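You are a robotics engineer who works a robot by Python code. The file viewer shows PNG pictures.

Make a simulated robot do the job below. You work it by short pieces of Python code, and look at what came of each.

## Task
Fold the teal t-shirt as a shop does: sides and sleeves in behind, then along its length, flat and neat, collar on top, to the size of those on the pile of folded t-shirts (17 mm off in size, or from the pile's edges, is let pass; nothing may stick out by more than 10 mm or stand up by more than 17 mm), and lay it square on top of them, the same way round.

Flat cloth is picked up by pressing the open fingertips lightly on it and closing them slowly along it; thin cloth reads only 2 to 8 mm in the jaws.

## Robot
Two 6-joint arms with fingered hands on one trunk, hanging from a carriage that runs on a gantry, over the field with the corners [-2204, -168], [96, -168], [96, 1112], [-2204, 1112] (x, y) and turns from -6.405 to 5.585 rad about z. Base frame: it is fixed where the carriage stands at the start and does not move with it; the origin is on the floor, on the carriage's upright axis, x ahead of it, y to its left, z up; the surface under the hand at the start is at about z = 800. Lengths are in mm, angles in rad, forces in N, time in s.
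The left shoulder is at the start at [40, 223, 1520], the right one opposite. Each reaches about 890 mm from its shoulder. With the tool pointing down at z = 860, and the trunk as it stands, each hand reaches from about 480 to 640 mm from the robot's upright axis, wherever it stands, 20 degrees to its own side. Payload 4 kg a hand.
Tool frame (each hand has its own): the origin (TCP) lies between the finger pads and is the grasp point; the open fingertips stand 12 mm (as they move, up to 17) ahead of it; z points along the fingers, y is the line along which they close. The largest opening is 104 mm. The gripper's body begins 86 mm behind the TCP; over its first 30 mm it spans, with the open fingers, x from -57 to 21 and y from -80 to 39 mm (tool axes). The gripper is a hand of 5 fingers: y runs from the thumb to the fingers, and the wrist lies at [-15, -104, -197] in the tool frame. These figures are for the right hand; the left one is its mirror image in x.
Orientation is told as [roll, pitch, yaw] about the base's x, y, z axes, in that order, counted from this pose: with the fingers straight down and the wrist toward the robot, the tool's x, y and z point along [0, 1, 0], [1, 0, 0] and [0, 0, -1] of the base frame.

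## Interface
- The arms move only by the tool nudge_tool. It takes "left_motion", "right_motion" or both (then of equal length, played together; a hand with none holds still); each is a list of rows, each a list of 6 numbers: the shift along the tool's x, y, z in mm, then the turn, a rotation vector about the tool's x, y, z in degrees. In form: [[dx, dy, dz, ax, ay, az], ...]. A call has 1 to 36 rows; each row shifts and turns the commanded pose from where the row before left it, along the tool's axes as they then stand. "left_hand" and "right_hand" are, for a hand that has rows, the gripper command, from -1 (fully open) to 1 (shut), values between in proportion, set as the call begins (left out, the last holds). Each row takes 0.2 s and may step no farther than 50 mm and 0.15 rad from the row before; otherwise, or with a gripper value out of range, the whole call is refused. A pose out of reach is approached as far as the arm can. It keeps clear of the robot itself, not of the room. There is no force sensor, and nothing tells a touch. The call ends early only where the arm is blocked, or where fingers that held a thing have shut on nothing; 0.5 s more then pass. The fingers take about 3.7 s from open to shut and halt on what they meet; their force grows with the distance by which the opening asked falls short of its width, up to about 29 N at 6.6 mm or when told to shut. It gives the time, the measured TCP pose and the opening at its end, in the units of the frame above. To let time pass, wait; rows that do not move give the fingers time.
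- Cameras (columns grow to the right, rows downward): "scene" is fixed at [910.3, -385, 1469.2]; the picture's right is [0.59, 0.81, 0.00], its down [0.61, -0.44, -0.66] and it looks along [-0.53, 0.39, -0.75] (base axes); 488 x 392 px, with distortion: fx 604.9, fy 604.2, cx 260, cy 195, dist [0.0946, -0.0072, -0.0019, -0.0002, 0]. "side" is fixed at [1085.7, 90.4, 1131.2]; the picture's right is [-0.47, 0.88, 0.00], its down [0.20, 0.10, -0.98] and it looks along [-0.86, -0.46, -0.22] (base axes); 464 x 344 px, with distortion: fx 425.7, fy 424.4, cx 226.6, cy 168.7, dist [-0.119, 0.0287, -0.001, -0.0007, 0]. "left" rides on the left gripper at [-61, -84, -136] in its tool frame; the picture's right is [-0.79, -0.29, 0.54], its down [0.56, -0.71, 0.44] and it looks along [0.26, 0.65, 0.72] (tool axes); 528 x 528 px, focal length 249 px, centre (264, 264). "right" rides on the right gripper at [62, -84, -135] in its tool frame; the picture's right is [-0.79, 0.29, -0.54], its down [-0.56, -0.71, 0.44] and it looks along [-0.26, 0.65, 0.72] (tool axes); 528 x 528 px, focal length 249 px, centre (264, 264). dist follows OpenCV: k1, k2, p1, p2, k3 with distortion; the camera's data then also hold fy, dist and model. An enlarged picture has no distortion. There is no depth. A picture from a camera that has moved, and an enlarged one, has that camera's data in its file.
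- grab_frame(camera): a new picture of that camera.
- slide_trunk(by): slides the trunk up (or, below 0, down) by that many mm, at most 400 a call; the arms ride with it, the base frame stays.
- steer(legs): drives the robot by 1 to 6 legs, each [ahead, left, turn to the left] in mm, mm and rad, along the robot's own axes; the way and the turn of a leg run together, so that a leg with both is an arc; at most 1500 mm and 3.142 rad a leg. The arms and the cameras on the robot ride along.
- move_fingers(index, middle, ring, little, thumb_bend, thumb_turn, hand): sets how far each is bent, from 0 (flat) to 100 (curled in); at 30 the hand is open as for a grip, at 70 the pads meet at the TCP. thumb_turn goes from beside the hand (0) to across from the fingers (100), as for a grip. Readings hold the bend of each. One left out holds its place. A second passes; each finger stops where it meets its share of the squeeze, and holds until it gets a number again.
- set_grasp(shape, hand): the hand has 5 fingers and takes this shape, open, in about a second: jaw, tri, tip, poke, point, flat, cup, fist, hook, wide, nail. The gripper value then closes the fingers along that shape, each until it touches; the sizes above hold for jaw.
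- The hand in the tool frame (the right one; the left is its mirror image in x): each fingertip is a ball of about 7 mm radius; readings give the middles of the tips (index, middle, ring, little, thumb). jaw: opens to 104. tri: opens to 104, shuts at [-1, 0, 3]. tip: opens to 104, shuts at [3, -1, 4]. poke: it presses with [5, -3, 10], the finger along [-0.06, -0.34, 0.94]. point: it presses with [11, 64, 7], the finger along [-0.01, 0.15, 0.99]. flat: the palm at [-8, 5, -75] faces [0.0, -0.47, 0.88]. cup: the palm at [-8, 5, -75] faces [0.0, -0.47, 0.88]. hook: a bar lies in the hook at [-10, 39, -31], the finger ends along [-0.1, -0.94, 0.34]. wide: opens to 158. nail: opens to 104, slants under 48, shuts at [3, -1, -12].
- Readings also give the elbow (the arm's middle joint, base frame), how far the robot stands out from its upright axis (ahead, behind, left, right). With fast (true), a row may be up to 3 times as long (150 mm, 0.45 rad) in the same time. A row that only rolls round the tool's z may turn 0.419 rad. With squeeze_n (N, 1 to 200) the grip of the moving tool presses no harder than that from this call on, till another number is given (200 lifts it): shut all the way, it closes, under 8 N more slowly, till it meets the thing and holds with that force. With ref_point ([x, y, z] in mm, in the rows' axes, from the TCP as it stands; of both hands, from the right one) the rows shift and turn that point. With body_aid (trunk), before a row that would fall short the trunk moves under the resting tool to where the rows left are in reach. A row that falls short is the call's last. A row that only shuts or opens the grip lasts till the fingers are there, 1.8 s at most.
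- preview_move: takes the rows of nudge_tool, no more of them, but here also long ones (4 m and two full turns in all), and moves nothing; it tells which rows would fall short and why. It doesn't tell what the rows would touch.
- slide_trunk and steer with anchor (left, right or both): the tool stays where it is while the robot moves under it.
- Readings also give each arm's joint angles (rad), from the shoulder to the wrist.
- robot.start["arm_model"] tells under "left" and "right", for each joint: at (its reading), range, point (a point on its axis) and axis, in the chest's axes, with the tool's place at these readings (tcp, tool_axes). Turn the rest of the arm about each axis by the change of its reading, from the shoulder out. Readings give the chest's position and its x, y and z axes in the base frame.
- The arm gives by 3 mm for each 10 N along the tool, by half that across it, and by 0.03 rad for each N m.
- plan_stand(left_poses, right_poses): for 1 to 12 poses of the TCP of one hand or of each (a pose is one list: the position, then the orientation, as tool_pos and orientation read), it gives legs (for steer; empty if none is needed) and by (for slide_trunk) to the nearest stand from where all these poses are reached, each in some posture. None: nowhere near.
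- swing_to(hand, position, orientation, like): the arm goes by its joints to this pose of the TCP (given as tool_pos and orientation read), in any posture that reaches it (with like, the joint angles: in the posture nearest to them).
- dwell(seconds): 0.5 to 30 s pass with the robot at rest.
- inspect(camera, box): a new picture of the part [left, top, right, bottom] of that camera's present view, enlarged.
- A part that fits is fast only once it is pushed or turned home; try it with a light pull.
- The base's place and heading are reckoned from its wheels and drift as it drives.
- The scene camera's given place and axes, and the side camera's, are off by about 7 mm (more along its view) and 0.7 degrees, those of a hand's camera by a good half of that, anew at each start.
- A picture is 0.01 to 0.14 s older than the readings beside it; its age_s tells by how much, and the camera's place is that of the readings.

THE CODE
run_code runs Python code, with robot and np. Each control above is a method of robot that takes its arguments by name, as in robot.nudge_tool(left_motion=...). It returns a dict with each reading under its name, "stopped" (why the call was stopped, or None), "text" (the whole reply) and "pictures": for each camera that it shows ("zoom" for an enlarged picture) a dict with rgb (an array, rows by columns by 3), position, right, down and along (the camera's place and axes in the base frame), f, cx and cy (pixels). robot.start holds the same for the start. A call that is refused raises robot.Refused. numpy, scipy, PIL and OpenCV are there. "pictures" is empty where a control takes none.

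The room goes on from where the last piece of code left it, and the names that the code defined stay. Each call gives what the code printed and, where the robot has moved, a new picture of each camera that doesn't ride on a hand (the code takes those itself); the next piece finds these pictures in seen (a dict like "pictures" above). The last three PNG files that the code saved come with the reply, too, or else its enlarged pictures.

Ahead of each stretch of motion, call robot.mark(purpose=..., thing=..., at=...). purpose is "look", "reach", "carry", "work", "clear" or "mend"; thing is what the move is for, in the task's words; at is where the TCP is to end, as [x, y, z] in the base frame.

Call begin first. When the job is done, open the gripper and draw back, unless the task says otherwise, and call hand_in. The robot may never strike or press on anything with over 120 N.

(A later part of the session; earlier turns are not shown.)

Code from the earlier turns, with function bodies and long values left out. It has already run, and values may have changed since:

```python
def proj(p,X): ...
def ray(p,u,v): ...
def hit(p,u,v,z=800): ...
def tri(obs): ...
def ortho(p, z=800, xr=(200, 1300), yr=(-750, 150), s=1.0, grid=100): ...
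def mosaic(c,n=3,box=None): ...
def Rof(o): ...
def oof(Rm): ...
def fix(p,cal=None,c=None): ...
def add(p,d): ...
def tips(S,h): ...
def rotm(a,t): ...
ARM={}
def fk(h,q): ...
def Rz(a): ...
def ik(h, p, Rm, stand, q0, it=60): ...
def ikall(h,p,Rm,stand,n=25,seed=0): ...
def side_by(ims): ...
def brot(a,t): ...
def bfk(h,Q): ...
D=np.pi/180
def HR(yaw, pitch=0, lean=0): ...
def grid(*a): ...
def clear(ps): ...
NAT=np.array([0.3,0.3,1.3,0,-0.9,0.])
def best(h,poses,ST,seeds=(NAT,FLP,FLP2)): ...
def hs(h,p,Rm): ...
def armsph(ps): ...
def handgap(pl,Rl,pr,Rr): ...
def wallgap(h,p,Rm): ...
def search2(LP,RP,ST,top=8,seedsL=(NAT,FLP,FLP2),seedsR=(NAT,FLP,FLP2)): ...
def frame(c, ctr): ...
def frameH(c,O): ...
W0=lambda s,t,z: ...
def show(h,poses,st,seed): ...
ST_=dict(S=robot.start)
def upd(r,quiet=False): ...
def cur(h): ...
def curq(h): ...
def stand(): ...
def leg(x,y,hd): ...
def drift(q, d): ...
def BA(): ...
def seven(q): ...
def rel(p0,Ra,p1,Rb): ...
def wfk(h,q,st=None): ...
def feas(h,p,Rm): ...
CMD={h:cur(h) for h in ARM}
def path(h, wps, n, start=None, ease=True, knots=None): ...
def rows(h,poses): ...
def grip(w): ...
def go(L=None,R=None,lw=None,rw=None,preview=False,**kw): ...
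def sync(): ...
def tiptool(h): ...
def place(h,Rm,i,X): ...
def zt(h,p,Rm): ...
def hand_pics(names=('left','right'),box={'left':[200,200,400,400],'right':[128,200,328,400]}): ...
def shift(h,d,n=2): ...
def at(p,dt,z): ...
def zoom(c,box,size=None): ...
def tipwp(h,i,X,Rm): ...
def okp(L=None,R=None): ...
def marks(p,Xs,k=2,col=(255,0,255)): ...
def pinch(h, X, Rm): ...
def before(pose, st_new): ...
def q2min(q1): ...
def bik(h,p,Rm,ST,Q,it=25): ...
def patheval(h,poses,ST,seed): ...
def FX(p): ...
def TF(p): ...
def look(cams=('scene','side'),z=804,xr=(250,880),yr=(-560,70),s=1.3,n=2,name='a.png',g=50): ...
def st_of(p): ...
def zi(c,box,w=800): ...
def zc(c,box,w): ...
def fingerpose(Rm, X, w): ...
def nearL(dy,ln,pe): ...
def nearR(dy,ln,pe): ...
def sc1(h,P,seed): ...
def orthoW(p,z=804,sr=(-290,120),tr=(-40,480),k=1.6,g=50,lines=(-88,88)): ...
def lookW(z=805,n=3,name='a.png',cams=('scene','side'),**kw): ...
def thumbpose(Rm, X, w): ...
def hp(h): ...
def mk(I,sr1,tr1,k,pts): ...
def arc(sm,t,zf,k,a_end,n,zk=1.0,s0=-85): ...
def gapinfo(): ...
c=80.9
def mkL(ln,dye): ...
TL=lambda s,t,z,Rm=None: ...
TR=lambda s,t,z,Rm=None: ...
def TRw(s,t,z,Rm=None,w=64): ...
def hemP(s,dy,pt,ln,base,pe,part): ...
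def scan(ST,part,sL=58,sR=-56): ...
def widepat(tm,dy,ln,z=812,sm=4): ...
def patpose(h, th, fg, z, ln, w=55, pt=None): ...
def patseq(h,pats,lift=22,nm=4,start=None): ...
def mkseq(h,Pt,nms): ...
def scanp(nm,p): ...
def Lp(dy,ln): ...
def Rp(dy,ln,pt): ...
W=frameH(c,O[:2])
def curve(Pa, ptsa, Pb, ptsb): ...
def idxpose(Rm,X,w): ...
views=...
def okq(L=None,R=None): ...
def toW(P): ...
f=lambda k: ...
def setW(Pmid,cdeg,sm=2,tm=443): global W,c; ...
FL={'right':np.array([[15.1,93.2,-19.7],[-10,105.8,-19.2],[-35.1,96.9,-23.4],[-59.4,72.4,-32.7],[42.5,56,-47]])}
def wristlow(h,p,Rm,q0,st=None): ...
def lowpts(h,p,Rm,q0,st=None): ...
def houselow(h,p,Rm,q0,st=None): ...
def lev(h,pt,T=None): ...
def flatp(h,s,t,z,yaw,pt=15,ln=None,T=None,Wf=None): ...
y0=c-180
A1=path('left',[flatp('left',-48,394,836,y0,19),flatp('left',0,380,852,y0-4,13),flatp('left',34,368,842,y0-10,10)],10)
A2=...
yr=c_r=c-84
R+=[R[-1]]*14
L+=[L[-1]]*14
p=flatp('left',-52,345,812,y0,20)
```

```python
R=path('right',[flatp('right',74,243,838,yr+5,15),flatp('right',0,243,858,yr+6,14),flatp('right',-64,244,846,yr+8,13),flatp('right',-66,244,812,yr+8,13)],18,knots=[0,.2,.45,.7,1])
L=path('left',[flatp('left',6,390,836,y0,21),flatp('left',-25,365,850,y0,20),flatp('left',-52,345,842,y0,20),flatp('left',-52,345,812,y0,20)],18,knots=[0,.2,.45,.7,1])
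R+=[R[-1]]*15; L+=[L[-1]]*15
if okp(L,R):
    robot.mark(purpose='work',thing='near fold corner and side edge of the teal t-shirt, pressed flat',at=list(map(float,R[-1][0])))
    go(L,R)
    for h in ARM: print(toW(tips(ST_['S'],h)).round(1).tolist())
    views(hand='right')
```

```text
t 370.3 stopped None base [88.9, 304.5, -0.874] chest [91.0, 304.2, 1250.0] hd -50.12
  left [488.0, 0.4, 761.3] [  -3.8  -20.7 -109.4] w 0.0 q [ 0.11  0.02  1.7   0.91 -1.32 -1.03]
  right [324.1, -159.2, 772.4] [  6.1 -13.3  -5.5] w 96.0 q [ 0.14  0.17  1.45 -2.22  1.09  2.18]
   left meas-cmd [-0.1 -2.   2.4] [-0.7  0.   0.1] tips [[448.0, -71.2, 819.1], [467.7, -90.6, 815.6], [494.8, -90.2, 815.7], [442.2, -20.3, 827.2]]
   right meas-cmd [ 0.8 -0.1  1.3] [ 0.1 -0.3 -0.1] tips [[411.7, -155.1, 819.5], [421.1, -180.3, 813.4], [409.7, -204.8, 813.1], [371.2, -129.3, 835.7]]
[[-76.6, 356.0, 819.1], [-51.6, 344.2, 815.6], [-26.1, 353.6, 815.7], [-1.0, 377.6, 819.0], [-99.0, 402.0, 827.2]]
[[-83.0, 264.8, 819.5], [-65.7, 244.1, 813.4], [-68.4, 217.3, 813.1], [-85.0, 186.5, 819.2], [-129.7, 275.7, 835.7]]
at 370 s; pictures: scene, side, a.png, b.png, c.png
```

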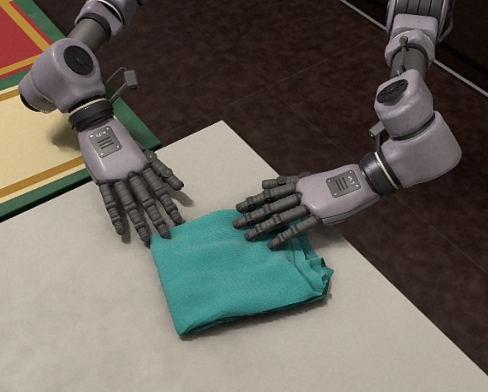

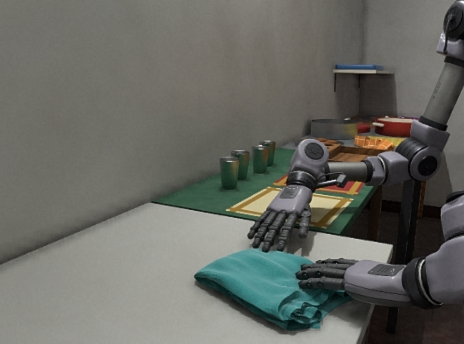

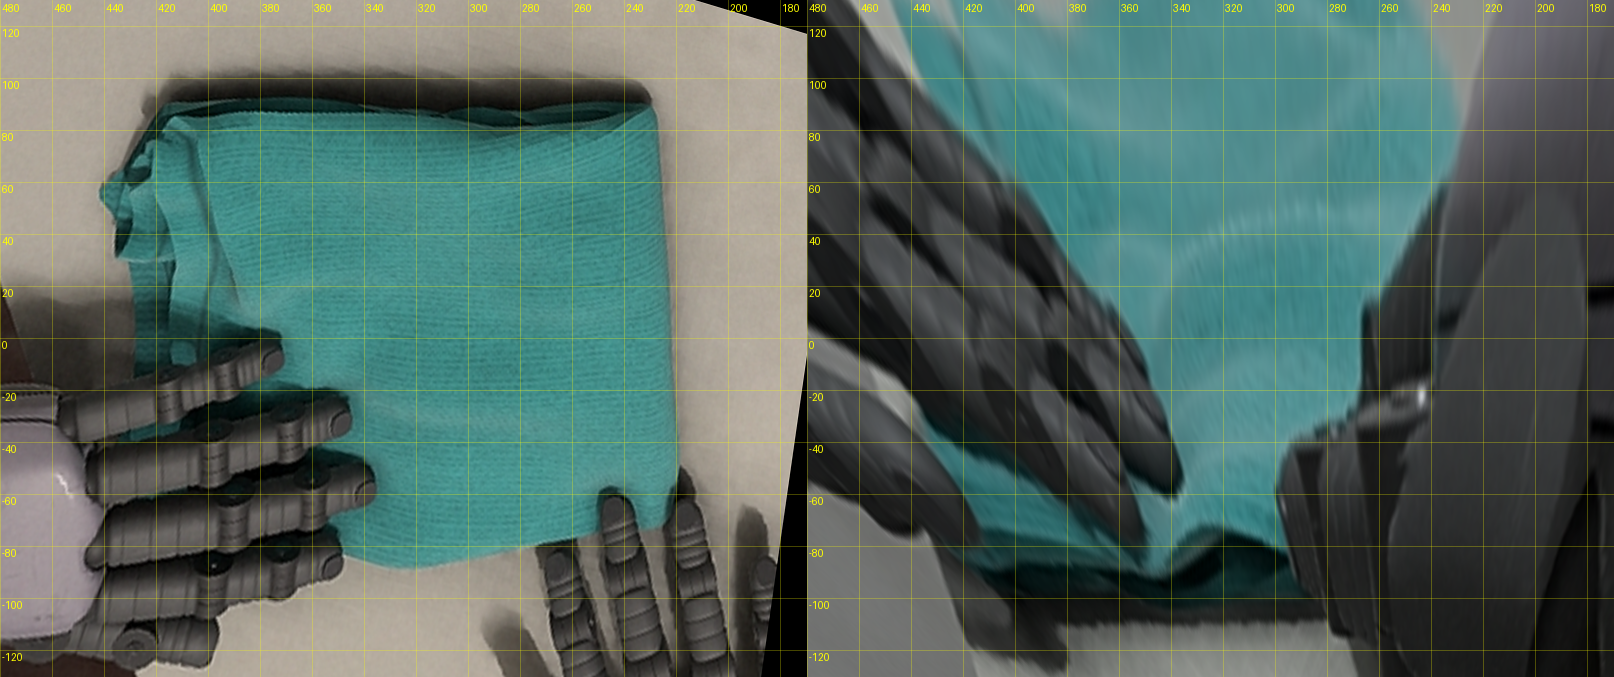

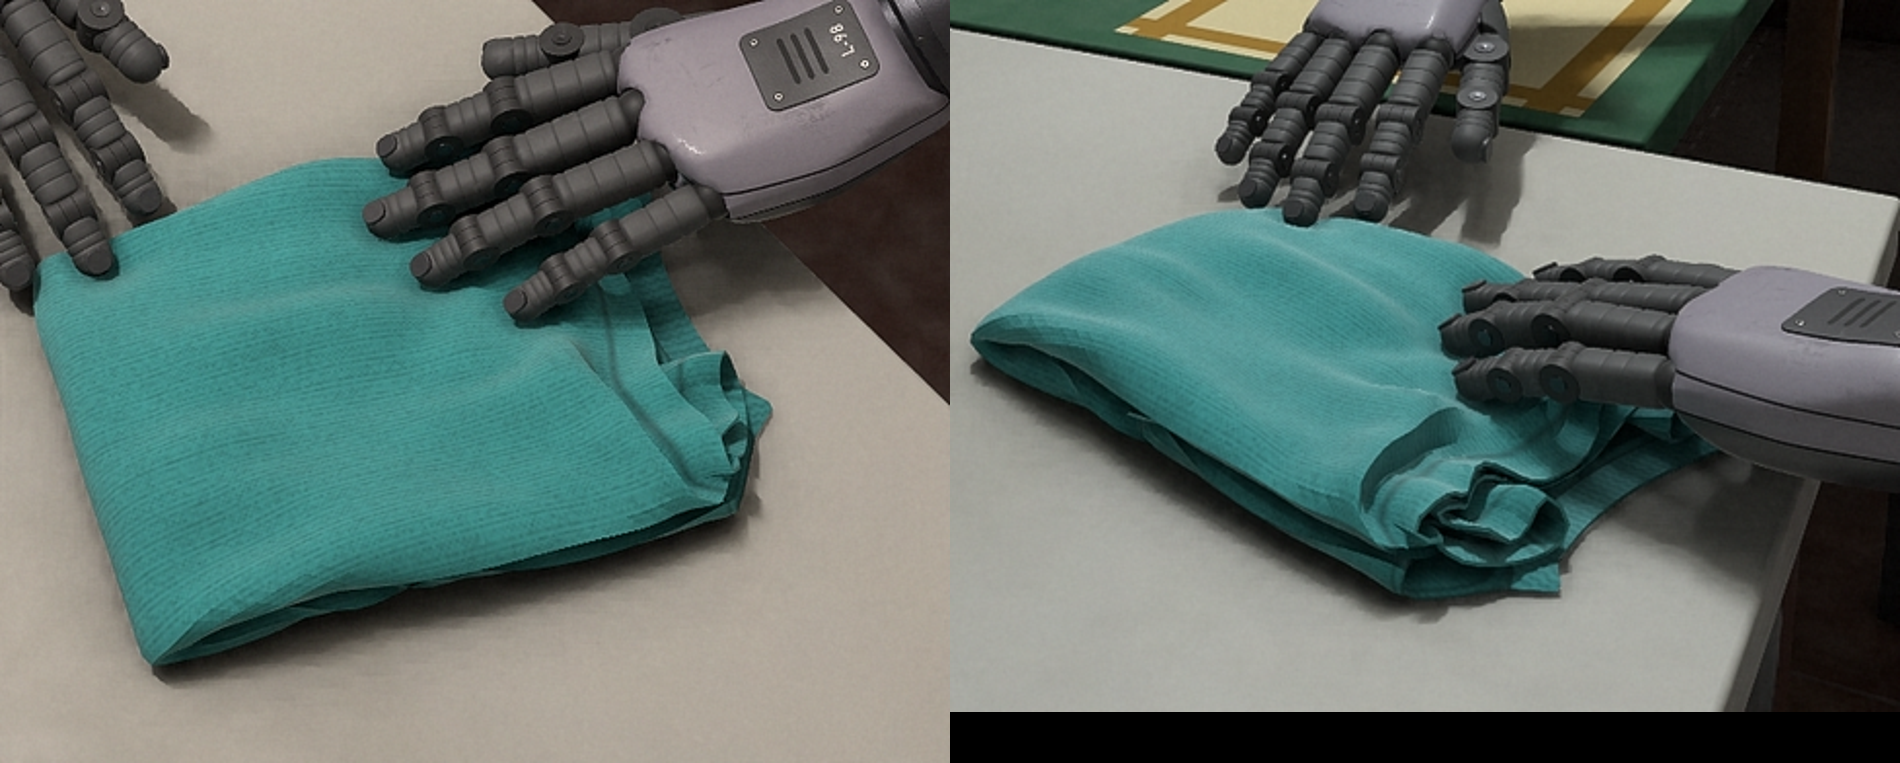

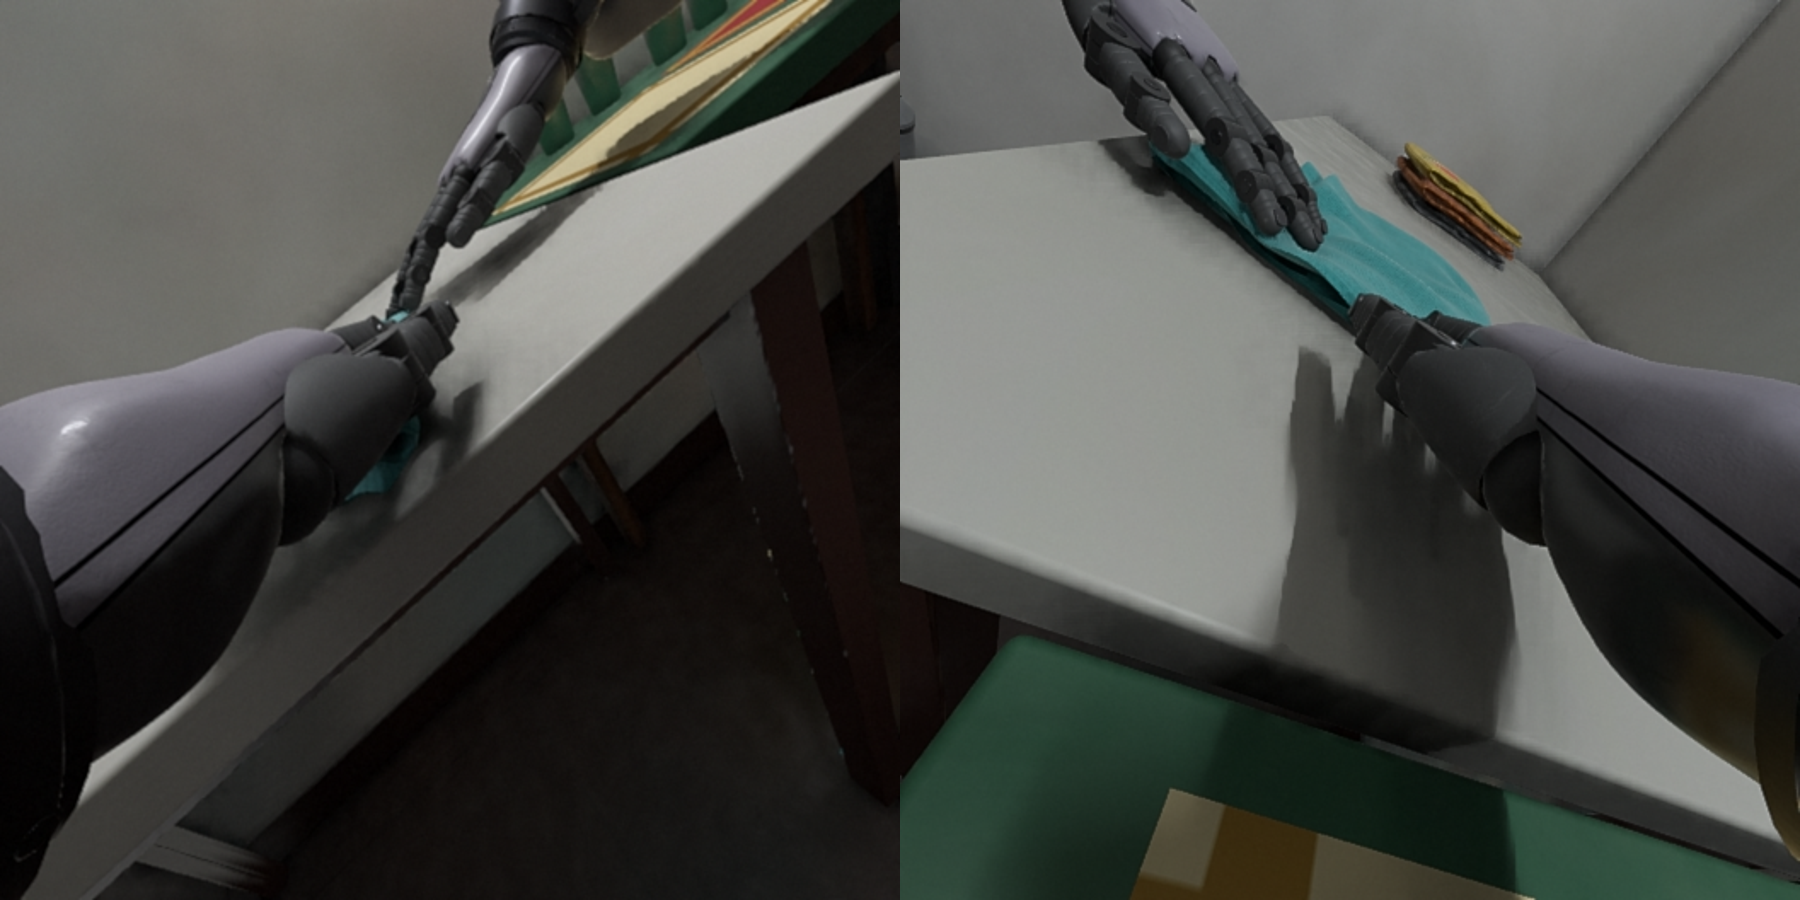

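```python
pd_=-77.7
def PF(s,t,z):  # pile frame: t from fold edge toward collar, s>0 far side
    u=np.array([np.cos(pd_*D),np.sin(pd_*D),0]); v=np.array([-u[1],u[0],0])
    return np.array([1020,-150,0.])+u*t+v*s+[0,0,z]
print(PF(0,216,0),PF(88,0,0))
ST=np.array([[96,y,h*D,z] for y in (-168,-140,-100,-60,0,50) for h in range(-90,-19,5) for z in range(1100,1421,40)],float)
for ln in (0,10,20,28):
  for pe in (30,42):
    P=[(PF(0,230,1075),HR(pd_,0,ln)),(PF(0,180,1045),HR(pd_,12,ln)),(PF(0,100,975),HR(pd_,28,ln)),(PF(0,10,876),HR(pd_,pe,ln)),(PF(0,-35,880),HR(pd_,pe,ln))]
    e=patheval('left',P,ST,NAT); i=np.argsort(-e['score'])[:3]
    print('lean',ln,'pe',pe,'n',(e['score']>0.3).sum())
    for j in i: print('   ',(ST[j]/[1,1,D,1]).round(0),'sc %.2f marg %.2f sv %.0f cl %.0f'%(e['score'][j],e['marg'][j],e['sv'][j],e['cl'][j]),e['Q'][0,j].round(2),e['Q'][3,j].round(2))
```

```text
[1066.015 -361.042    0.   ] [1105.98  -131.253    0.   ]
lean 0 pe 30 n 0
    [  96. -168.  -90. 1100.] sc -1.00 marg 0.31 sv 5 cl 120 [ 0.13  2.04  0.62  2.25 -1.04 -1.16] [ 1.9   1.95  0.37  0.84 -1.5  -1.45]
    [  96. -168.  -90. 1140.] sc -1.00 marg 0.26 sv 1 cl 88 [-0.24  1.94  0.36  2.47 -1.02 -1.08] [ 2.19  1.98  0.43  0.57 -1.55 -1.43]
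    [  96. -168.  -90. 1180.] sc -1.00 marg 0.00 sv 2 cl 81 [-0.39  1.92  0.46  2.6  -1.07 -0.98] [ 2.1   2.06  0.03  0.67 -1.45 -1.49]
lean 0 pe 42 n 0
    [  96. -168.  -90. 1100.] sc -1.00 marg 0.28 sv 7 cl 66 [ 0.13  2.04  0.62  2.25 -1.04 -1.16] [ 2.22  2.02  0.48  0.76 -1.6  -1.4 ]
    [  96. -168.  -90. 1140.] sc -1.00 marg 0.26 sv 1 cl 51 [-0.24  1.94  0.36  2.47 -1.02 -1.08] [ 2.54  2.05  0.53  0.49 -1.71 -1.39]
    [  96. -168.  -90. 1180.] sc -1.00 marg 0.00 sv 2 cl 39 [-0.39  1.92  0.46  2.6  -1.07 -0.98] [ 2.21  2.13  0.03  0.77 -1.5  -1.51]
lean 10 pe 30 n 0
    [  96. -168.  -90. 1100.] sc -1.00 marg 0.32 sv 1 cl 107 [-0.17  1.97  0.38  2.3  -1.03 -1.06] [ 2.28  1.9   0.4   0.49 -1.57 -1.57]
    [  96. -168.  -90. 1140.] sc -1.00 marg 0.29 sv 2 cl 102 [ 0.41  1.55  0.6   1.71 -1.43 -0.91] [ 2.42  1.93  0.42  0.37 -1.56 -1.61]
    [  96. -168.  -90. 1180.] sc -1.00 marg 0.00 sv 9 cl -77 [-0.01  1.45  1.79  1.36 -1.07  0.19] [-0.17  1.21  2.51  1.49 -1.04 -0.04]
lean 10 pe 42 n 0
    [  96. -168.  -90. 1100.] sc -1.00 marg 0.25 sv 1 cl 58 [-0.17  1.97  0.38  2.3  -1.03 -1.06] [ 2.51  1.96  0.54  0.51 -1.67 -1.54]
    [  96. -168.  -90. 1140.] sc -1.00 marg 0.27 sv 2 cl 54 [ 0.41  1.55  0.6   1.71 -1.43 -0.91] [ 2.61  2.    0.53  0.43 -1.66 -1.59]
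    [  96. -168.  -90. 1180.] sc -1.00 marg 0.00 sv 9 cl -77 [-0.01  1.45  1.79  1.36 -1.07  0.19] [-0.15  1.17  2.51  1.49 -1.04 -0.08]
lean 20 pe 30 n 0
    [  96. -168.  -90. 1100.] sc -1.00 marg 0.00 sv 1 cl 80 [-0.21  1.96  0.34  2.3  -1.   -1.16] [-1.15  1.34  0.03  2.86 -1.48 -1.89]
    [  96. -168.  -90. 1140.] sc -1.00 marg 0.00 sv 0 cl 118 [-0.18  1.87  0.39  2.21 -0.99 -1.12] [-1.15  1.35  0.1   2.86 -1.35 -2.04]
    [  96. -168.  -90. 1180.] sc -1.00 marg 0.00 sv 2 cl -55 [ 0.15  1.5   1.5   1.23 -1.18 -0.06] [-0.03  1.79  2.51  1.39 -1.21  0.77]
lean 20 pe 42 n 0
    [  96. -168.  -90. 1100.] sc -1.00 marg 0.00 sv 1 cl 41 [-0.21  1.96  0.34  2.3  -1.   -1.16] [-1.15  1.35  0.12  2.86 -1.47 -2.1 ]
    [  96. -168.  -90. 1140.] sc -1.00 marg 0.00 sv 0 cl 62 [-0.18  1.87  0.39  2.21 -0.99 -1.12] [-1.01  1.24  0.03  2.86 -1.8  -2.07]
    [  96. -168.  -90. 1180.] sc -1.00 marg 0.00 sv 2 cl -55 [ 0.15  1.5   1.5   1.23 -1.18 -0.06] [-0.01  1.76  2.51  1.36 -1.21  0.8 ]
lean 28 pe 30 n 0
    [  96. -168.  -90. 1100.] sc -1.00 marg 0.00 sv 0 cl 98 [ 0.01  1.86  0.45  1.95 -1.03 -1.09] [ 2.97  1.64  0.67 -0.33 -1.58 -2.12]
    [  96. -168.  -90. 1140.] sc -1.00 marg 0.00 sv 7 cl -44 [ 0.19  1.84  1.72  1.54 -1.32  0.13] [ 0.47  1.25  2.51  1.37 -2.01  0.74]
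    [  96. -168.  -90. 1180.] sc -1.00 marg 0.00 sv 6 cl -55 [ 0.51  1.35  1.58  1.05 -1.61 -0.06] [-0.18  1.21  2.51  1.23 -1.59  0.45]
lean 28 pe 42 n 0
    [  96. -168.  -90. 1100.] sc -1.00 marg 0.00 sv 0 cl 64 [ 0.01  1.86  0.45  1.95 -1.03 -1.09] [ 2.91  1.81  0.65  0.2  -1.65 -1.99]
    [  96. -168.  -90. 1140.] sc -1.00 marg 0.00 sv 7 cl -44 [ 0.19  1.84  1.72  1.54 -1.32  0.13] [ 0.47  1.23  2.51  1.35 -2.01  0.78]
    [  96. -168.  -90. 1180.] sc -1.00 marg 0.00 sv 6 cl -55 [ 0.51  1.35  1.58  1.05 -1.61 -0.06] [-0.16  1.17  2.51  1.22 -1.59  0.45]
at 370 s; pictures: none, as the robot has not moved
```

```python
ST=np.array([[96,-168,h*D,z] for h in range(-90,-29,5) for z in range(1060,1381,40)],float)
for (t,z) in ((225,1060),(110,975),(10,876)):
    print('t',t)
    for ln in (15,22,28,35,42):
        row=[]
        for pt in (0,10,20,30,40,50):
            e=patheval('left',[(PF(0,t,z),HR(pd_,pt,ln))],ST,[0.9,0.9,0.9,1.0,-1.2,-1.2]); j=np.argmax(e['score'])
            row.append('%5.2f(%d,%d)'%(e['score'][j],round(ST[j,2]/D),ST[j,3]) if e['score'][j]>0 else '      --       ')
        print('  ln',ln,' '.join(row))
```

```text
t 225
  ln 15       --              --              --              --         0.15(-80,1140)  0.28(-75,1100)
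  ln 22       --         0.25(-80,1260)  0.51(-75,1260)  0.73(-70,1180)  0.87(-65,1140)  0.94(-65,1100)
  ln 28  0.38(-75,1260)  0.77(-70,1260)  1.00(-65,1220)  1.19(-65,1180)  1.25(-60,1140)  1.27(-60,1060)
  ln 35  1.01(-70,1260)  1.28(-65,1220)  1.48(-65,1220)  1.61(-60,1140)  1.61(-60,1060)  1.44(-55,1060)
  ln 42  1.47(-65,1260)  1.72(-65,1220)  1.90(-60,1180)  1.91(-60,1100)  1.84(-55,1060)  1.48(-55,1060)
t 110
  ln 15  0.18(-75,1180)  0.40(-70,1180)  0.57(-65,1140)  0.67(-60,1100)  0.74(-60,1060)  0.75(-60,1060)
  ln 22  0.80(-65,1180)  0.99(-60,1180)  1.10(-55,1140)  1.22(-55,1100)  1.25(-55,1060)  1.25(-55,1060)
  ln 28  1.25(-60,1180)  1.41(-55,1180)  1.52(-55,1140)  1.58(-50,1100)  1.58(-50,1060)  1.42(-50,1060)
  ln 35  1.71(-55,1180)  1.84(-50,1140)  1.95(-50,1100)  1.93(-50,1060)  1.75(-45,1060)  1.39(-40,1060)
  ln 42  2.12(-55,1220)  2.28(-50,1140)  2.29(-45,1060)  2.09(-40,1060)  1.79(-40,1060)  1.36(-40,1060)
t 10
  ln 15  0.61(-60,1100)  0.68(-55,1060)  0.77(-55,1060)  0.76(-55,1060)  0.67(-55,1060)  0.41(-60,1060)
  ln 22  1.13(-55,1100)  1.23(-50,1060)  1.27(-50,1060)  1.25(-50,1060)  1.19(-50,1060)  1.06(-50,1060)
  ln 28  1.55(-50,1100)  1.62(-45,1060)  1.66(-45,1060)  1.59(-45,1060)  1.47(-45,1060)  1.38(-45,1060)
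  ln 35  1.99(-45,1100)  2.03(-45,1100)  1.90(-40,1100)  1.65(-40,1100)  1.37(-40,1100)  1.18(-40,1100)
  ln 42  2.37(-40,1100)  2.21(-35,1100)  2.02(-35,1100)  1.66(-35,1100)  1.30(-35,1100)  0.89(-45,1180)
at 370 s; pictures: none, as the robot has not moved
```

```python
ST=np.array([[96,y,h*D,z] for y in (-168,-140,-110) for h in range(-80,-44,5) for z in range(1130,1291,20)],float)
LN=30
Pplace=[(PF(0,228,1055),HR(pd_,12,LN)),(PF(0,180,1035),HR(pd_,20,LN)),(PF(0,100,975),HR(pd_,30,LN)),(PF(0,10,876),HR(pd_,42,LN)),(PF(0,-35,880),HR(pd_,42,LN))]
e=patheval('left',Pplace,ST,[0.9,0.9,0.9,1.0,-1.2,-1.2]); i=np.argsort(-e['score'])
for j in i[:8]: print((ST[j]/[1,1,D,1]).round(0),'sc %.2f marg %.2f sv %.0f cl %.0f'%(e['score'][j],e['marg'][j],e['sv'][j],e['cl'][j]),e['Q'][0,j].round(2),e['Q'][3,j].round(2))
for z in (1210,1230,1250):
    m=np.where(ST[:,3]==z)[0]; j=m[np.argmax(e['score'][m])]; print(z,(ST[j]/[1,1,D,1]).round(0),'sc %.2f'%e['score'][j],e['Q'][0,j].round(2),e['Q'][3,j].round(2))
print('pick')
for p0 in (-15,0,10):
    show('left',[(W(0,240,818),HR(c-180,p0,LN)),(W(20,330,1060),HR(c-180,p0/2+5,LN))],stand(),curq('left'))
print(ARM['right']['rng'])
```

```text
[  96. -168.  -80. 1130.] sc -1.00 marg 0.00 sv 0 cl 126 [ 0.4   1.56  0.89  1.5  -0.91 -0.85] [ 2.23  1.77  0.03  0.95 -1.28 -2.39]
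[  96. -168.  -80. 1150.] sc -1.00 marg 0.00 sv 0 cl 39 [ 0.29  1.58  0.87  1.6  -0.84 -0.87] [ 0.55  1.34  0.03  2.58 -1.6  -2.24]
[  96. -168.  -80. 1170.] sc -1.00 marg 0.00 sv 4 cl 51 [-0.08  1.72  0.91  1.9  -0.62 -0.83] [-0.3   1.3   0.03  2.86 -1.42 -2.16]
[  96. -168.  -80. 1190.] sc -1.00 marg 0.00 sv 4 cl 9 [-0.14  1.71  0.98  1.85 -0.56 -0.73] [-0.93  1.67  0.75  2.86 -0.96 -3.  ]
[  96. -168.  -80. 1210.] sc -1.00 marg 0.00 sv 4 cl 106 [-0.25  1.71  0.96  1.97 -0.48 -0.79] [-0.65  1.29  0.03  2.86 -1.34 -2.17]
[  96. -168.  -80. 1230.] sc -1.00 marg 0.00 sv 0 cl 135 [-0.42  1.75  0.74  2.53 -0.53 -1.26] [-0.73  1.28  0.03  2.86 -1.31 -2.17]
[  96. -168.  -80. 1250.] sc -1.00 marg 0.00 sv 0 cl 55 [-0.53  1.76  0.72  2.7  -0.49 -1.36] [-0.87  1.28  0.09  2.86 -1.25 -2.2 ]
[  96. -168.  -80. 1270.] sc -1.00 marg 0.00 sv 0 cl 37 [-0.6   1.76  0.72  2.83 -0.45 -1.44] [ 0.03  1.12  0.03  2.82 -1.48 -2.38]
1210 [  96. -168.  -80. 1210.] sc -1.00 [-0.25  1.71  0.96  1.97 -0.48 -0.79] [-0.65  1.29  0.03  2.86 -1.34 -2.17]
1230 [  96. -168.  -80. 1230.] sc -1.00 [-0.42  1.75  0.74  2.53 -0.53 -1.26] [-0.73  1.28  0.03  2.86 -1.31 -2.17]
1250 [  96. -168.  -80. 1250.] sc -1.00 [-0.53  1.76  0.72  2.7  -0.49 -1.36] [-0.87  1.28  0.09  2.86 -1.25 -2.2 ]
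pick
  l [ 482. -206.  818.] q [ 0.59 -0.4   0.97 -0.53 -1.04 -0.94] err 144.9 marg -0.14 sv 76 cl 81
  l [ 530. -128. 1060.] q [ 0.71 -0.4   1.73 -0.3  -1.7  -1.16] err 107.9 marg -0.06 sv 95 cl 159
  l [ 482. -206.  818.] q [ 0.46 -0.4   1.19 -0.28 -0.92 -1.07] err 119.4 marg -0.23 sv 79 cl 70
  l [ 530. -128. 1060.] q [ 0.65 -0.4   1.81 -0.18 -1.65 -1.13] err 90.1 marg -0.09 sv 91 cl 147
  l [ 482. -206.  818.] q [ 0.39 -0.4   1.28 -0.07 -0.84 -1.16] err 92.1 marg -0.28 sv 79 cl 58
  l [ 530. -128. 1060.] q [ 0.62 -0.4   1.86 -0.1  -1.61 -1.11] err 76.8 marg -0.12 sv 88 cl 139
[[-1.152  2.967]
 [-0.4    2.566]
 [ 0.035  2.513]
 [-2.862  2.862]
 [-2.007  2.007]
 [-3.002  3.002]]
at 370 s; pictures: none, as the robot has not moved
```

```python
ST=np.array([[96,y,h*D,z] for y in (-168,-130) for h in range(-75,-39,5) for z in range(1100,1301,25)],float)
seeds=[[1.2,0.8,0.6,0.6,-1.2,-1.0],[1.5,1.0,0.5,0.3,-1.3,-1.5],[0.6,1.0,0.9,1.3,-1.0,-0.8]]
def placepath(LN,p0,pe):
    wp=[(PF(0,228,1055),HR(pd_,p0,LN)),(PF(0,180,1035),HR(pd_,p0+(pe-p0)*.25,LN)),(PF(0,100,975),HR(pd_,p0+(pe-p0)*.6,LN)),(PF(0,10,876),HR(pd_,pe,LN)),(PF(0,-35,880),HR(pd_,pe,LN))]
    return [wp[0]]+path('left',wp[1:],10,start=wp[0],ease=False)
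for LN,p0,pe in ((30,12,42),(30,22,42),(35,12,42),(35,22,42),(40,12,42)):
    P=placepath(LN,p0,pe)[::-1]
    sc,Q,k=best('left',P,ST,seeds); i=np.argsort(-sc)
    print(LN,p0,pe,(sc>0.5).sum())
    for j in i[:3]: print('   ',(ST[j]/[1,1,D,1]).round(0),'sc %.2f'%sc[j],Q[j,-1].round(2),Q[j,1].round(2))
```

```text
30 12 42 0
    [  96. -168.  -75. 1100.] sc -1.00 [-0.58  2.05  0.6   2.81 -0.68 -1.24] [ 0.12  1.19  2.51  1.49 -1.02 -0.35]
    [  96. -168.  -75. 1125.] sc -1.00 [ 1.09  1.18  0.8   0.88 -1.18 -0.99] [ 0.52  1.4   0.03  2.46 -1.43 -2.12]
    [  96. -168.  -75. 1150.] sc -1.00 [ 0.91  1.23  0.86  1.   -1.1  -0.94] [ 2.61  1.55  0.46 -0.22 -1.71 -2.08]
30 22 42 0
    [  96. -168.  -60. 1225.] sc 0.25 [ 1.12  0.8   0.66  0.93 -0.88 -1.16] [ 0.36  1.12  0.35  2.68 -0.96 -2.2 ]
    [  96. -168.  -75. 1100.] sc -1.00 [-0.19  1.86  0.88  2.39 -0.52 -1.06] [ 0.12  1.19  2.51  1.49 -1.02 -0.35]
    [  96. -168.  -75. 1150.] sc -1.00 [-0.11  1.73  0.97  2.15 -0.47 -0.97] [ 2.65  1.57  0.42 -0.2  -1.69 -2.05]
35 12 42 1
    [  96. -130.  -65. 1225.] sc 0.51 [ 1.26  0.91  0.19 -2.18  0.75  1.55] [-0.1   1.01  0.69  0.24  0.68  0.42]
    [  96. -130.  -65. 1250.] sc 0.29 [ 1.25  0.9   0.11 -2.11  0.69  1.46] [ 0.12  0.93  0.4  -0.01  0.84  0.48]
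    [  96. -168.  -60. 1250.] sc 0.00 [ 1.12  0.74  0.63  0.69 -0.88 -1.15] [ 0.43  1.06  0.24  2.71 -0.96 -2.37]
35 22 42 1
    [  96. -130.  -65. 1225.] sc 0.53 [ 1.03  0.94  0.36 -1.82  0.68  1.53] [-0.11  1.01  0.7   0.25  0.68  0.42]
    [  96. -130.  -65. 1250.] sc 0.41 [ 1.    0.92  0.32 -1.74  0.65  1.44] [ 0.11  0.93  0.41 -0.    0.84  0.48]
    [  96. -168.  -55. 1225.] sc 0.25 [ 1.16  0.66  0.63  0.81 -0.8  -1.19] [ 0.34  1.05  0.58  2.66 -0.76 -2.23]
40 12 42 3
    [  96. -168.  -60. 1225.] sc 0.62 [ 1.1   0.87  0.42 -2.17  0.74  1.63] [0.01 0.95 0.68 0.13 0.67 0.36]
    [  96. -168.  -60. 1200.] sc 0.51 [ 1.15  0.88  0.44 -2.22  0.79  1.67] [-0.13  1.04  0.87  0.34  0.57  0.28]
    [  96. -130.  -60. 1200.] sc 0.50 [ 1.32  0.8   0.22 -2.31  0.69  1.58] [-0.03  0.99  0.88  0.23  0.49  0.3 ]
at 370 s; pictures: none, as the robot has not moved
```

```python
def allik(h,p,Rm,st,n=200):
    rng=ARM[h]['rng']; Q=np.random.RandomState(0).uniform(rng[:,0],rng[:,1],(n,6)); 
    s=bik(h,p,Rm,np.tile(st,(n,1)),Q,120); out=[]
    for q,e_,m,sv in zip(s['q'],s['err'],s['marg'],s['sv']):
        if e_<0.5 and not any(np.abs(q-o[0]).max()<0.1 for o in out): out.append((q,m,sv))
    return out
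for st in ([96,-168,-55*D,1130],[96,-168,-60*D,1160]):
    print(st)
    for p,Rm in placepath(32,20,42)[::2]:
        wc=p+Rm@[15,-104,-197]; sh=np.array([st[0],st[1],st[3]])+Rz(st[2])@[40,223,0]
        print(p.round(),'D %.0f'%np.linalg.norm(wc-sh),[(q.round(2).tolist(),round(sv)) for q,m,sv in allik('left',p,Rm,np.array(st))])
```

```text
[96, -168, -0.9599310885968813, 1130]
[1069. -373. 1055.] D 667 []
[1056. -317. 1030.] D 636 [([1.03, 0.83, 0.95, 0.97, -0.97, -1.0], 49), ([1.12, 0.9, 0.49, -1.87, 0.87, 1.63], 42), ([-1.07, 2.35, 0.53, -2.31, -0.61, -1.87], 40), ([-0.97, 2.22, 0.99, 1.33, 0.45, 0.53], 27)]
[1045. -266.  991.] D 618 [([0.66, 1.03, 1.15, 1.31, -0.75, -0.95], 48), ([-0.89, 2.07, 1.16, 1.51, 0.5, 0.21], 33), ([0.76, 1.01, 0.67, -1.44, 0.78, 1.57], 50), ([-0.99, 2.18, 0.7, -2.11, -0.64, -2.21], 49)]
[1035. -221.  939.] D 615 [([0.33, 1.2, 1.18, 1.84, -0.48, -1.19], 35), ([0.45, 1.05, 0.74, -0.94, 0.66, 1.31], 44), ([-0.96, 1.97, 1.19, 1.6, 0.67, 0.08], 42), ([-1.08, 2.06, 0.71, -1.88, -0.77, -2.43], 47)]
[1027. -180.  883.] D 624 [([0.18, 1.25, 0.99, 2.55, -0.51, -1.81], 36), ([0.26, 1.03, 0.72, -0.5, 0.67, 0.98], 34)]
[1013. -116.  880.] D 623 [([-0.08, 1.16, 0.85, -0.0, 0.67, 0.76], 19), ([-1.14, 1.8, 1.12, 1.56, 0.98, 0.11], 25)]
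[96, -168, -1.0471975511965976, 1160]
[1069. -373. 1055.] D 654 [([1.23, 0.79, 0.69, 0.77, -0.99, -1.09], 32), ([-1.1, 2.22, 0.74, 1.0, 0.47, 0.94], 23), ([1.36, 0.89, 0.2, -2.11, 0.84, 1.54], 17)]
[1056. -317. 1030.] D 627 [([0.77, 1.02, 1.06, 1.14, -0.84, -0.91], 46), ([-0.86, 2.05, 1.08, 1.32, 0.38, 0.38], 25), ([-0.97, 2.19, 0.65, -2.33, -0.56, -2.0], 45), ([0.87, 1.03, 0.59, -1.65, 0.81, 1.64], 45)]
[1045. -266.  991.] D 613 [([0.29, 1.27, 1.2, 1.65, -0.49, -0.96], 35), ([0.44, 1.14, 0.74, -1.08, 0.65, 1.48], 40), ([-0.75, 1.86, 1.19, 1.37, 0.42, 0.14], 30), ([-0.9, 2.01, 0.75, -2.19, -0.61, -2.29], 43)]
[1035. -221.  939.] D 614 [([0.01, 1.41, 1.05, 2.67, -0.4, -1.74], 22), ([0.09, 1.17, 0.84, -0.42, 0.53, 1.06], 24), ([-0.86, 1.76, 1.19, 1.46, 0.61, 0.04], 28), ([-1.06, 1.91, 0.72, -1.92, -0.78, -2.49], 35)]
[1027. -180.  883.] D 629 [([-0.03, 1.11, 0.78, -0.06, 0.63, 0.74], 21)]
[1013. -116.  880.] D 630 [([-0.45, 1.26, 0.93, 0.59, 0.71, 0.42], 10), ([-0.32, 1.4, 0.7, -2.81, -0.81, -2.34], 23)]
at 370 s; pictures: none, as the robot has not moved
```

```python
def patheval2(h,poses,ST,seed,it0=100,it=40):
    Q=np.array(np.broadcast_to(seed,(len(ST),6)),float); N=len(ST); ok=np.ones(N,bool); mg=np.full(N,9.); sv=np.full(N,999.); Qs=[]; dq=np.zeros(N)
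    for i,(p,Rm) in enumerate(poses):
        s=bik(h,p,Rm,ST,Q.copy(),it0 if i==0 else it)
        if i: dq=np.maximum(dq,np.abs(s['q']-Q).max(1))
        Q=s['q']; Qs.append(Q); ok&=s['err']<1; mg=np.minimum(mg,s['marg']); sv=np.minimum(sv,s['sv'])
    return dict(ok=ok,marg=mg,sv=sv,dq=dq,Q=np.array(Qs),score=np.where(ok&(dq<0.7),np.minimum(mg/0.2,sv/30),-1))
ST=np.array([[96,-168,h*D,z] for h in np.arange(-70,-39,2.5) for z in range(1060,1261,20)],float)
for LN in (28,33,38):
  for p0,pe in ((12,20),(20,20),(20,30),(28,30),(20,40)):
    P=placepath(LN,p0,pe)
    for nm,seed in (('nat',[1.3,0.75,0.6,0.7,-1.0,-1.1]),('flp',[1.2,0.9,0.4,-2.0,0.87,1.6])):
        e=patheval2('left',P,ST,seed); j=np.argmax(e['score'])
        if e['score'][j]>0.3: print(LN,p0,pe,nm,(ST[j]/[1,1,D,1]).round(1)[2:],'sc %.2f dq %.2f'%(e['score'][j],e['dq'][j]),e['Q'][0,j].round(2),e['Q'][-1,j].round(2))
```

```text
28 12 20 nat [ -65. 1260.] sc 0.31 dq 0.33 [ 1.21  0.86  0.45  0.81 -0.94 -1.24] [-0.2   1.31  0.64  2.8  -0.7  -2.04]
28 20 20 nat [ -62.5 1240. ] sc 0.71 dq 0.29 [ 1.11  0.86  0.61  0.97 -0.91 -1.18] [-0.19  1.35  0.75  2.72 -0.64 -1.94]
28 20 20 flp [ -67.5 1260. ] sc 0.42 dq 0.29 [ 1.05  1.03  0.16 -1.69  0.81  1.38] [-0.28  1.13  0.49 -0.12  0.79  0.78]
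28 20 30 nat [ -60. 1220.] sc 0.38 dq 0.31 [ 1.28  0.78  0.47  0.87 -0.92 -1.25] [-0.03  1.28  0.68  2.77 -0.75 -2.03]
28 20 30 flp [ -65. 1220.] sc 0.40 dq 0.31 [ 1.22  0.99  0.14 -1.88  0.84  1.44] [-0.34  1.16  0.61  0.12  0.81  0.71]
28 28 30 nat [ -60. 1240.] sc 0.75 dq 0.21 [ 1.06  0.84  0.64  1.14 -0.82 -1.24] [ 0.09  1.22  0.59  2.65 -0.81 -2.04]
28 28 30 flp [ -62.5 1220. ] sc 0.48 dq 0.25 [ 1.16  0.93  0.15 -1.64  0.8   1.33] [-0.12  1.12  0.53 -0.15  0.84  0.8 ]
28 20 40 nat [ -60. 1220.] sc 0.37 dq 0.32 [ 1.28  0.78  0.47  0.87 -0.92 -1.25] [ 0.22  1.19  0.39  2.76 -0.99 -2.15]
28 20 40 flp [ -65. 1200.] sc 0.35 dq 0.41 [ 1.26  1.    0.16 -1.94  0.87  1.49] [-0.27  1.13  0.55  0.22  0.93  0.67]
33 12 20 nat [ -60. 1240.] sc 0.67 dq 0.37 [ 1.22  0.73  0.53  0.69 -0.9  -1.19] [-0.18  1.33  0.88  2.68 -0.49 -1.97]
33 12 20 flp [ -65. 1260.] sc 0.52 dq 0.30 [ 1.1   0.97  0.25 -1.99  0.78  1.51] [-0.35  1.14  0.7   0.03  0.6   0.63]
33 20 20 nat [ -60. 1260.] sc 1.03 dq 0.29 [ 1.02  0.79  0.7   0.91 -0.81 -1.15] [-0.09  1.26  0.83  2.56 -0.53 -1.96]
33 20 20 flp [ -62.5 1260. ] sc 0.72 dq 0.22 [ 1.04  0.91  0.26 -1.76  0.71  1.41] [-0.16  1.09  0.62 -0.25  0.64  0.74]
33 20 30 nat [ -57.5 1240. ] sc 0.88 dq 0.26 [ 1.14  0.72  0.62  0.84 -0.83 -1.19] [ 0.05  1.2   0.74  2.69 -0.65 -2.1 ]
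33 20 30 flp [ -60. 1220.] sc 0.66 dq 0.24 [ 1.19  0.87  0.23 -1.93  0.75  1.46] [-0.16  1.11  0.71 -0.07  0.67  0.68]
33 28 30 nat [ -55. 1200.] sc 1.08 dq 0.28 [ 1.15  0.7   0.68  0.93 -0.8  -1.17] [ 0.03  1.26  0.91  2.6  -0.56 -1.94]
33 28 30 flp [ -57.5 1200. ] sc 0.78 dq 0.23 [ 1.18  0.82  0.25 -1.75  0.72  1.39] [-0.07  1.11  0.73 -0.23  0.65  0.79]
33 20 40 nat [ -55. 1220.] sc 0.46 dq 0.33 [ 1.29  0.65  0.46  0.78 -0.82 -1.27] [ 0.22  1.13  0.62  2.74 -0.79 -2.18]
33 20 40 flp [ -60. 1200.] sc 0.58 dq 0.30 [ 1.22  0.88  0.26 -1.99  0.78  1.51] [-0.16  1.09  0.7   0.14  0.76  0.58]
38 12 20 nat [ -57.5 1260. ] sc 0.84 dq 0.36 [ 1.12  0.66  0.61  0.64 -0.81 -1.17] [-0.05  1.21  0.94  2.45 -0.4  -1.95]
38 12 20 flp [ -60. 1260.] sc 0.84 dq 0.24 [ 1.12  0.85  0.28 -2.08  0.69  1.5 ] [-0.13  1.06  0.72 -0.25  0.52  0.64]
38 20 20 nat [ -55. 1260.] sc 0.92 dq 0.27 [ 1.09  0.64  0.65  0.79 -0.72 -1.2 ] [ 0.07  1.14  0.98  2.15 -0.42 -1.77]
38 20 20 flp [ -57.5 1240. ] sc 0.96 dq 0.22 [ 1.1   0.8   0.32 -1.9   0.65  1.44] [-0.05  1.06  0.75 -0.43  0.52  0.77]
38 20 30 nat [ -52.5 1200. ] sc 0.93 dq 0.33 [ 1.25  0.58  0.59  0.68 -0.79 -1.19] [ 0.07  1.2   1.01  2.48 -0.44 -1.92]
38 20 30 flp [ -57.5 1240. ] sc 0.88 dq 0.22 [ 1.1   0.8   0.32 -1.9   0.65  1.44] [-0.01  1.    0.69 -0.18  0.61  0.58]
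38 28 30 nat [ -50. 1180.] sc 1.00 dq 0.29 [ 1.24  0.55  0.63  0.8  -0.73 -1.2 ] [ 0.16  1.16  1.1   2.18 -0.43 -1.68]
38 28 30 flp [ -55. 1220.] sc 0.96 dq 0.18 [ 1.11  0.75  0.32 -1.71  0.61  1.33] [ 0.06  1.    0.72 -0.33  0.6   0.69]
38 20 40 nat [ -52.5 1240. ] sc 0.80 dq 0.35 [ 1.2   0.58  0.54  0.74 -0.72 -1.25] [ 0.29  1.05  0.62  2.69 -0.73 -2.29]
38 20 40 flp [ -55. 1200.] sc 0.78 dq 0.26 [ 1.25  0.75  0.26 -2.04  0.68  1.47] [ 0.04  0.99  0.74 -0.08  0.66  0.56]
at 370 s; pictures: none, as the robot has not moved
```

```python
LN=33; STP=np.array([96,-168,-58.5*D,1250.])
e=patheval2('left',placepath(LN,22,28),[STP],[1.3,0.75,0.6,0.7,-1.0,-1.1]); print(e['score'],e['Q'][:,0].round(2))
ST=np.array([[x,y,h*D,1250] for x in (96,50,0) for y in range(-50,331,30) for h in range(-120,-44,5)],float)
for p0 in (-10,0):
    wp=[(W(0,240,818),HR(c-180,p0,LN)),(W(0,255,900),HR(c-180,p0+5,LN)),(W(15,330,1060),HR(c-180,12,LN))]
    P=[wp[0]]+path('left',wp[1:],5,start=wp[0],ease=False)
    e=patheval2('left',P,ST,[0.4,0.1,1.2,0.0,-1.0,-1.0]); i=np.argsort(-e['score'])
    print(p0,(e['score']>0.8).sum())
    for j in i[:4]: print('   ',(ST[j]/[1,1,D,1]).round(0),'sc %.2f'%e['score'][j],e['Q'][0,j].round(2),e['Q'][-1,j].round(2))
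    G=np.where((e['score']>0.9)&(ST[:,0]==96))[0]
    for y in np.unique(ST[G,1]): print('   y',y,(ST[G][ST[G,1]==y,2]/D).round(0))
```

```text
[0.896] [[ 1.05  0.76  0.69  0.92 -0.8  -1.17]
 [ 0.86  0.84  0.87  1.03 -0.79 -1.09]
 [ 0.7   0.92  0.98  1.15 -0.73 -1.05]
 [ 0.55  0.99  1.04  1.28 -0.66 -1.05]
 [ 0.41  1.06  1.07  1.44 -0.57 -1.09]
 [ 0.3   1.11  1.07  1.64 -0.49 -1.21]
 [ 0.24  1.12  1.01  1.88 -0.47 -1.42]
 [ 0.22  1.11  0.9   2.11 -0.5  -1.67]
 [ 0.22  1.11  0.79  2.29 -0.56 -1.88]
 [ 0.15  1.14  0.74  2.47 -0.6  -2.  ]
 [ 0.03  1.21  0.73  2.68 -0.64 -2.1 ]]
-10 11
    [   0.  310.  -75. 1250.] sc 1.71 [ 0.41  0.02  1.43 -0.07 -1.15 -0.84] [ 0.31  0.62  2.17  0.52 -1.38 -0.38]
    [   0.  280.  -70. 1250.] sc 1.61 [ 0.4  -0.06  1.46 -0.1  -1.16 -0.92] [ 0.36  0.48  2.19  0.5  -1.46 -0.5 ]
    [   0.  310.  -70. 1250.] sc 1.59 [ 0.48 -0.08  1.33 -0.13 -1.11 -0.9 ] [ 0.45  0.35  2.09  0.43 -1.49 -0.59]
    [  50.  310.  -75. 1250.] sc 1.30 [ 0.37 -0.1   1.48 -0.2  -1.16 -0.83] [ 0.35  0.37  2.25  0.34 -1.55 -0.48]
0 12
    [   0.  310.  -70. 1250.] sc 1.81 [ 0.4  -0.04  1.43  0.01 -0.99 -0.89] [ 0.45  0.35  2.09  0.42 -1.49 -0.59]
    [   0.  310.  -75. 1250.] sc 1.71 [ 0.33  0.07  1.52  0.05 -1.01 -0.8 ] [ 0.31  0.62  2.17  0.52 -1.38 -0.38]
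    [   0.  280.  -70. 1250.] sc 1.61 [ 0.32 -0.02  1.55  0.04 -1.04 -0.89] [ 0.36  0.48  2.19  0.5  -1.46 -0.5 ]
    [   0.  280.  -65. 1250.] sc 1.33 [ 0.38 -0.12  1.46  0.   -1.02 -0.98] [ 0.47  0.24  2.11  0.4  -1.55 -0.69]
at 370 s; pictures: none, as the robot has not moved
```

```python
CUPS=np.array([[45,-451],[-58,-467],[-167,-448],[-286,-472.]])
def armsph(h,Q,st):
    pp,RR,ps,ax=bfk(h,Q); N=len(Q); sg=1 if h=='right' else -1
    pts=[];rad=[]
    for a,b,r,n in ((1,2,55,5),(2,3,60,2),(3,4,45,5),(4,5,48,2)):
        for k in np.linspace(0,1,n): pts.append(ps[:,a]*(1-k)+ps[:,b]*k); rad.append(r)
    for k in (-65,-30,30,65): pts.append(ps[:,4]+ax[:,4]*k); rad.append(46)
    for v,r in (((-15,-40,-115),45),((-15,0,-80),48),((-15,40,-55),45),((-15,85,-25),40),((62,-84,-135),22),((40,50,-47),20)):
        pts.append(pp+RR@(np.array(v)*[sg,1,1])); rad.append(r)
    P=np.stack(pts,1); Rs=Rz(st[2]); Pw=P@Rs.T+[st[0],st[1],st[3]]
    return P,Pw,np.array(rad,float),pp@Rs.T+[st[0],st[1],st[3]],Rs@RR
def clearances(h,Q,st):
    P,Pw,rad,pp,RR=armsph(h,Q,st)
    wall=(Pw[...,1]+572-rad).min(1); tab=(Pw[...,2]-800-rad).min(1)
    dxy=np.linalg.norm(Pw[:,:,None,:2]-CUPS[None,None],axis=-1)-45; dz=Pw[:,:,None,2]-895
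    cup=(np.hypot(np.maximum(dxy,0),np.maximum(dz,0))-rad[None,:,None]).min((1,2))
    dr=np.hypot(P[:,5:,0],P[:,5:,1])-150; dzz=-155-P[:,5:,2]
    body=(np.hypot(np.maximum(dr,0),np.maximum(dzz,0))-rad[5:]).min(1)
    return wall,tab,cup,body,pp,RR
rs=np.random.RandomState(1); N=300000
Q=rs.uniform([-1.05,-0.1,1.2,-2.75,0.3,0.5],[0.3,0.9,2.42,-1.0,1.9,2.9],(N,6))
wall,tab,cup,body,pp,RR=clearances('right',Q,STP)
cam=pp+RR@np.array([62,-84,-135.]); v=np.array([1045,-255,920.])-cam; vt=np.einsum('nji,nj->ni',RR,v)
al=vt@[-0.26,0.65,0.72]; u_=264+249*(vt@[-0.79,0.29,-0.54])/al; v_=264+249*(vt@[-0.56,-0.71,0.44])/al
vis=(al>0)&(u_>90)&(u_<380)&(v_>70)&(v_<330)&((v_<130)|(u_<200))
sc=np.minimum.reduce([wall/90,tab/90,cup/70,body/30]); dq=np.abs(Q-curq('right')).sum(1)
s2=np.where(vis,np.minimum(sc,1.05)-0.05*dq,-9)
for j in np.argsort(-s2)[:8]: print(Q[j].round(2),'wall %.0f tab %.0f cup %.0f body %.0f'%(wall[j],tab[j],cup[j],body[j]),'cam',cam[j].round(),'px %.0f %.0f'%(u_[j],v_[j]))
```

```text
[-1.04 -0.07  2.36 -1.55  1.02  1.07] wall 172 tab 97 cup 65 body 37 cam [   8. -272.  961.] px 192 224
[-0.55  0.02  2.42 -1.68  1.06  1.46] wall 78 tab 81 cup 59 body 51 cam [  61. -364. 1013.] px 156 247
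[-1.02 -0.03  2.37 -1.45  0.79  2.17] wall 85 tab 98 cup 59 body 26 cam [  19. -299. 1047.] px 116 283
[-1.04 -0.02  2.4  -1.33  0.71  0.58] wall 127 tab 108 cup 65 body 55 cam [   3. -324.  950.] px 153 129
[-0.54  0.    2.4  -2.14  1.25  2.58] wall 76 tab 78 cup 55 body 28 cam [  90. -339. 1041.] px 189 163
[-1.   -0.1   2.31 -1.51  1.07  2.11] wall 145 tab 83 cup 56 body 37 cam [  17. -278. 1031.] px 189 269
[-0.58 -0.02  2.42 -1.7   0.92  1.49] wall 86 tab 83 cup 56 body 58 cam [  75. -366. 1016.] px 112 214
[-0.57  0.11  2.4  -2.11  1.27  2.81] wall 74 tab 82 cup 52 body 29 cam [  76. -340. 1047.] px 191 141
at 370 s; pictures: none, as the robot has not moved
```

```python
QP=np.array([-0.85,0.0,2.38,-1.72,1.08,1.75])
wall,tab,cup,body,pp,RR=clearances('right',QP[None],STP); cam=pp+RR@np.array([62,-84,-135.]); v=np.array([1045,-255,920.])-cam; vt=np.einsum('nji,nj->ni',RR,v)
al=vt@[-0.26,0.65,0.72]; print(wall,tab,cup,body,cam.round(),264+249*(vt@[-0.79,0.29,-0.54])/al,264+249*(vt@[-0.56,-0.71,0.44])/al)
STK=np.array([30,310,-74*D,1250.])
def fkw(h,q,st=None):
    st=stand() if st is None else st
    pp,RR,_,_=bfk(h,np.array(q,float).reshape(1,6)); Rs=Rz(st[2]); return Rs@pp[0]+[st[0],st[1],st[3]],Rs@RR[0]
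up=(CMD['right'][0]+[-8,4,55],CMD['right'][1])
q1=show('right',[up],stand(),curq('right'))
u=np.arange(1,21)/20; u=0.4*u+0.6*(3*u**2-2*u**3)
Qs=q1[None]*(1-u[:,None])+QP[None]*u[:,None]
w_,t_,c_u,b_,_,_=clearances('right',Qs,stand()); print(t_.round(),b_.round())
R=path('right',[up],4,ease=False)+[fkw('right',q) for q in Qs]
hov=(W(0,238,905),HR(c-180,-4,LN)); hb=before(hov,STK); print(hb[0].round())
L=path('left',[(CMD['left'][0]+[4,4,60],CMD['left'][1]),(np.array([590,-30,885.]),HR(c-172,8,10)),hb],24)
show('left',L[3::5]+[L[-1]],stand(),curq('left')); show('left',[hov,(W(0,240,818),HR(c-180,-4,LN))],STK,[0.4,0.1,1.2,0.0,-1.0,-1.0])
print(okq(L,R))
```

```text
[148.662] [105.844] [30.154] [38.406] [[  27. -292. 1000.]] [211.674] [230.482]
  r [ 315. -155.  826.] q [ 0.14  0.21  1.63 -2.24  1.21  2.34] err 0.1 marg 0.61 sv 91 cl 42
[ 27.  27.  27.  28.  30.  33.  32.  32.  33.  36.  41.  46.  53.  61.  70.  78.  87.  94. 101. 106.] [180. 178. 176. 173. 170. 167. 163. 159. 146. 130. 115. 100.  87.  75.  65.  56.  49.  44.  41.  38.]
[713.  13. 905.]
  l [491.   6. 812.] q [ 0.12  0.03  1.85  0.89 -1.42 -0.9 ] err 0.0 marg 0.43 sv 92 cl 42
  l [531. -12. 861.] q [ 0.23 -0.05  1.9   0.62 -1.52 -0.81] err 0.0 marg 0.31 sv 89 cl 52
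  l [605. -29. 889.] q [ 0.39 -0.08  1.79  0.34 -1.5  -0.83] err 0.0 marg 0.32 sv 96 cl 74
  l [667. -13. 902.] q [ 0.43 -0.08  1.72  0.07 -1.42 -0.85] err 0.1 marg 0.32 sv 100 cl 82
  l [713.  13. 905.] q [ 0.44 -0.05  1.67 -0.09 -1.33 -0.84] err 0.0 marg 0.35 sv 101 cl 82
  l [713.  13. 905.] q [ 0.44 -0.05  1.67 -0.09 -1.33 -0.84] err 0.0 marg 0.35 sv 101 cl 82
  l [ 481. -208.  905.] q [ 0.44 -0.05  1.67 -0.09 -1.33 -0.84] err 0.0 marg 0.35 sv 101 cl 82
  l [ 482. -206.  818.] q [ 0.35 -0.04  1.51 -0.08 -1.08 -0.83] err 0.1 marg 0.36 sv 95 cl 67
(True, 'every row is in reach\nleft fingertips at the last pose, as now bent (base frame): [[694.0, -86.0, 912.0], [719')
at 370 s; pictures: scene, side
```

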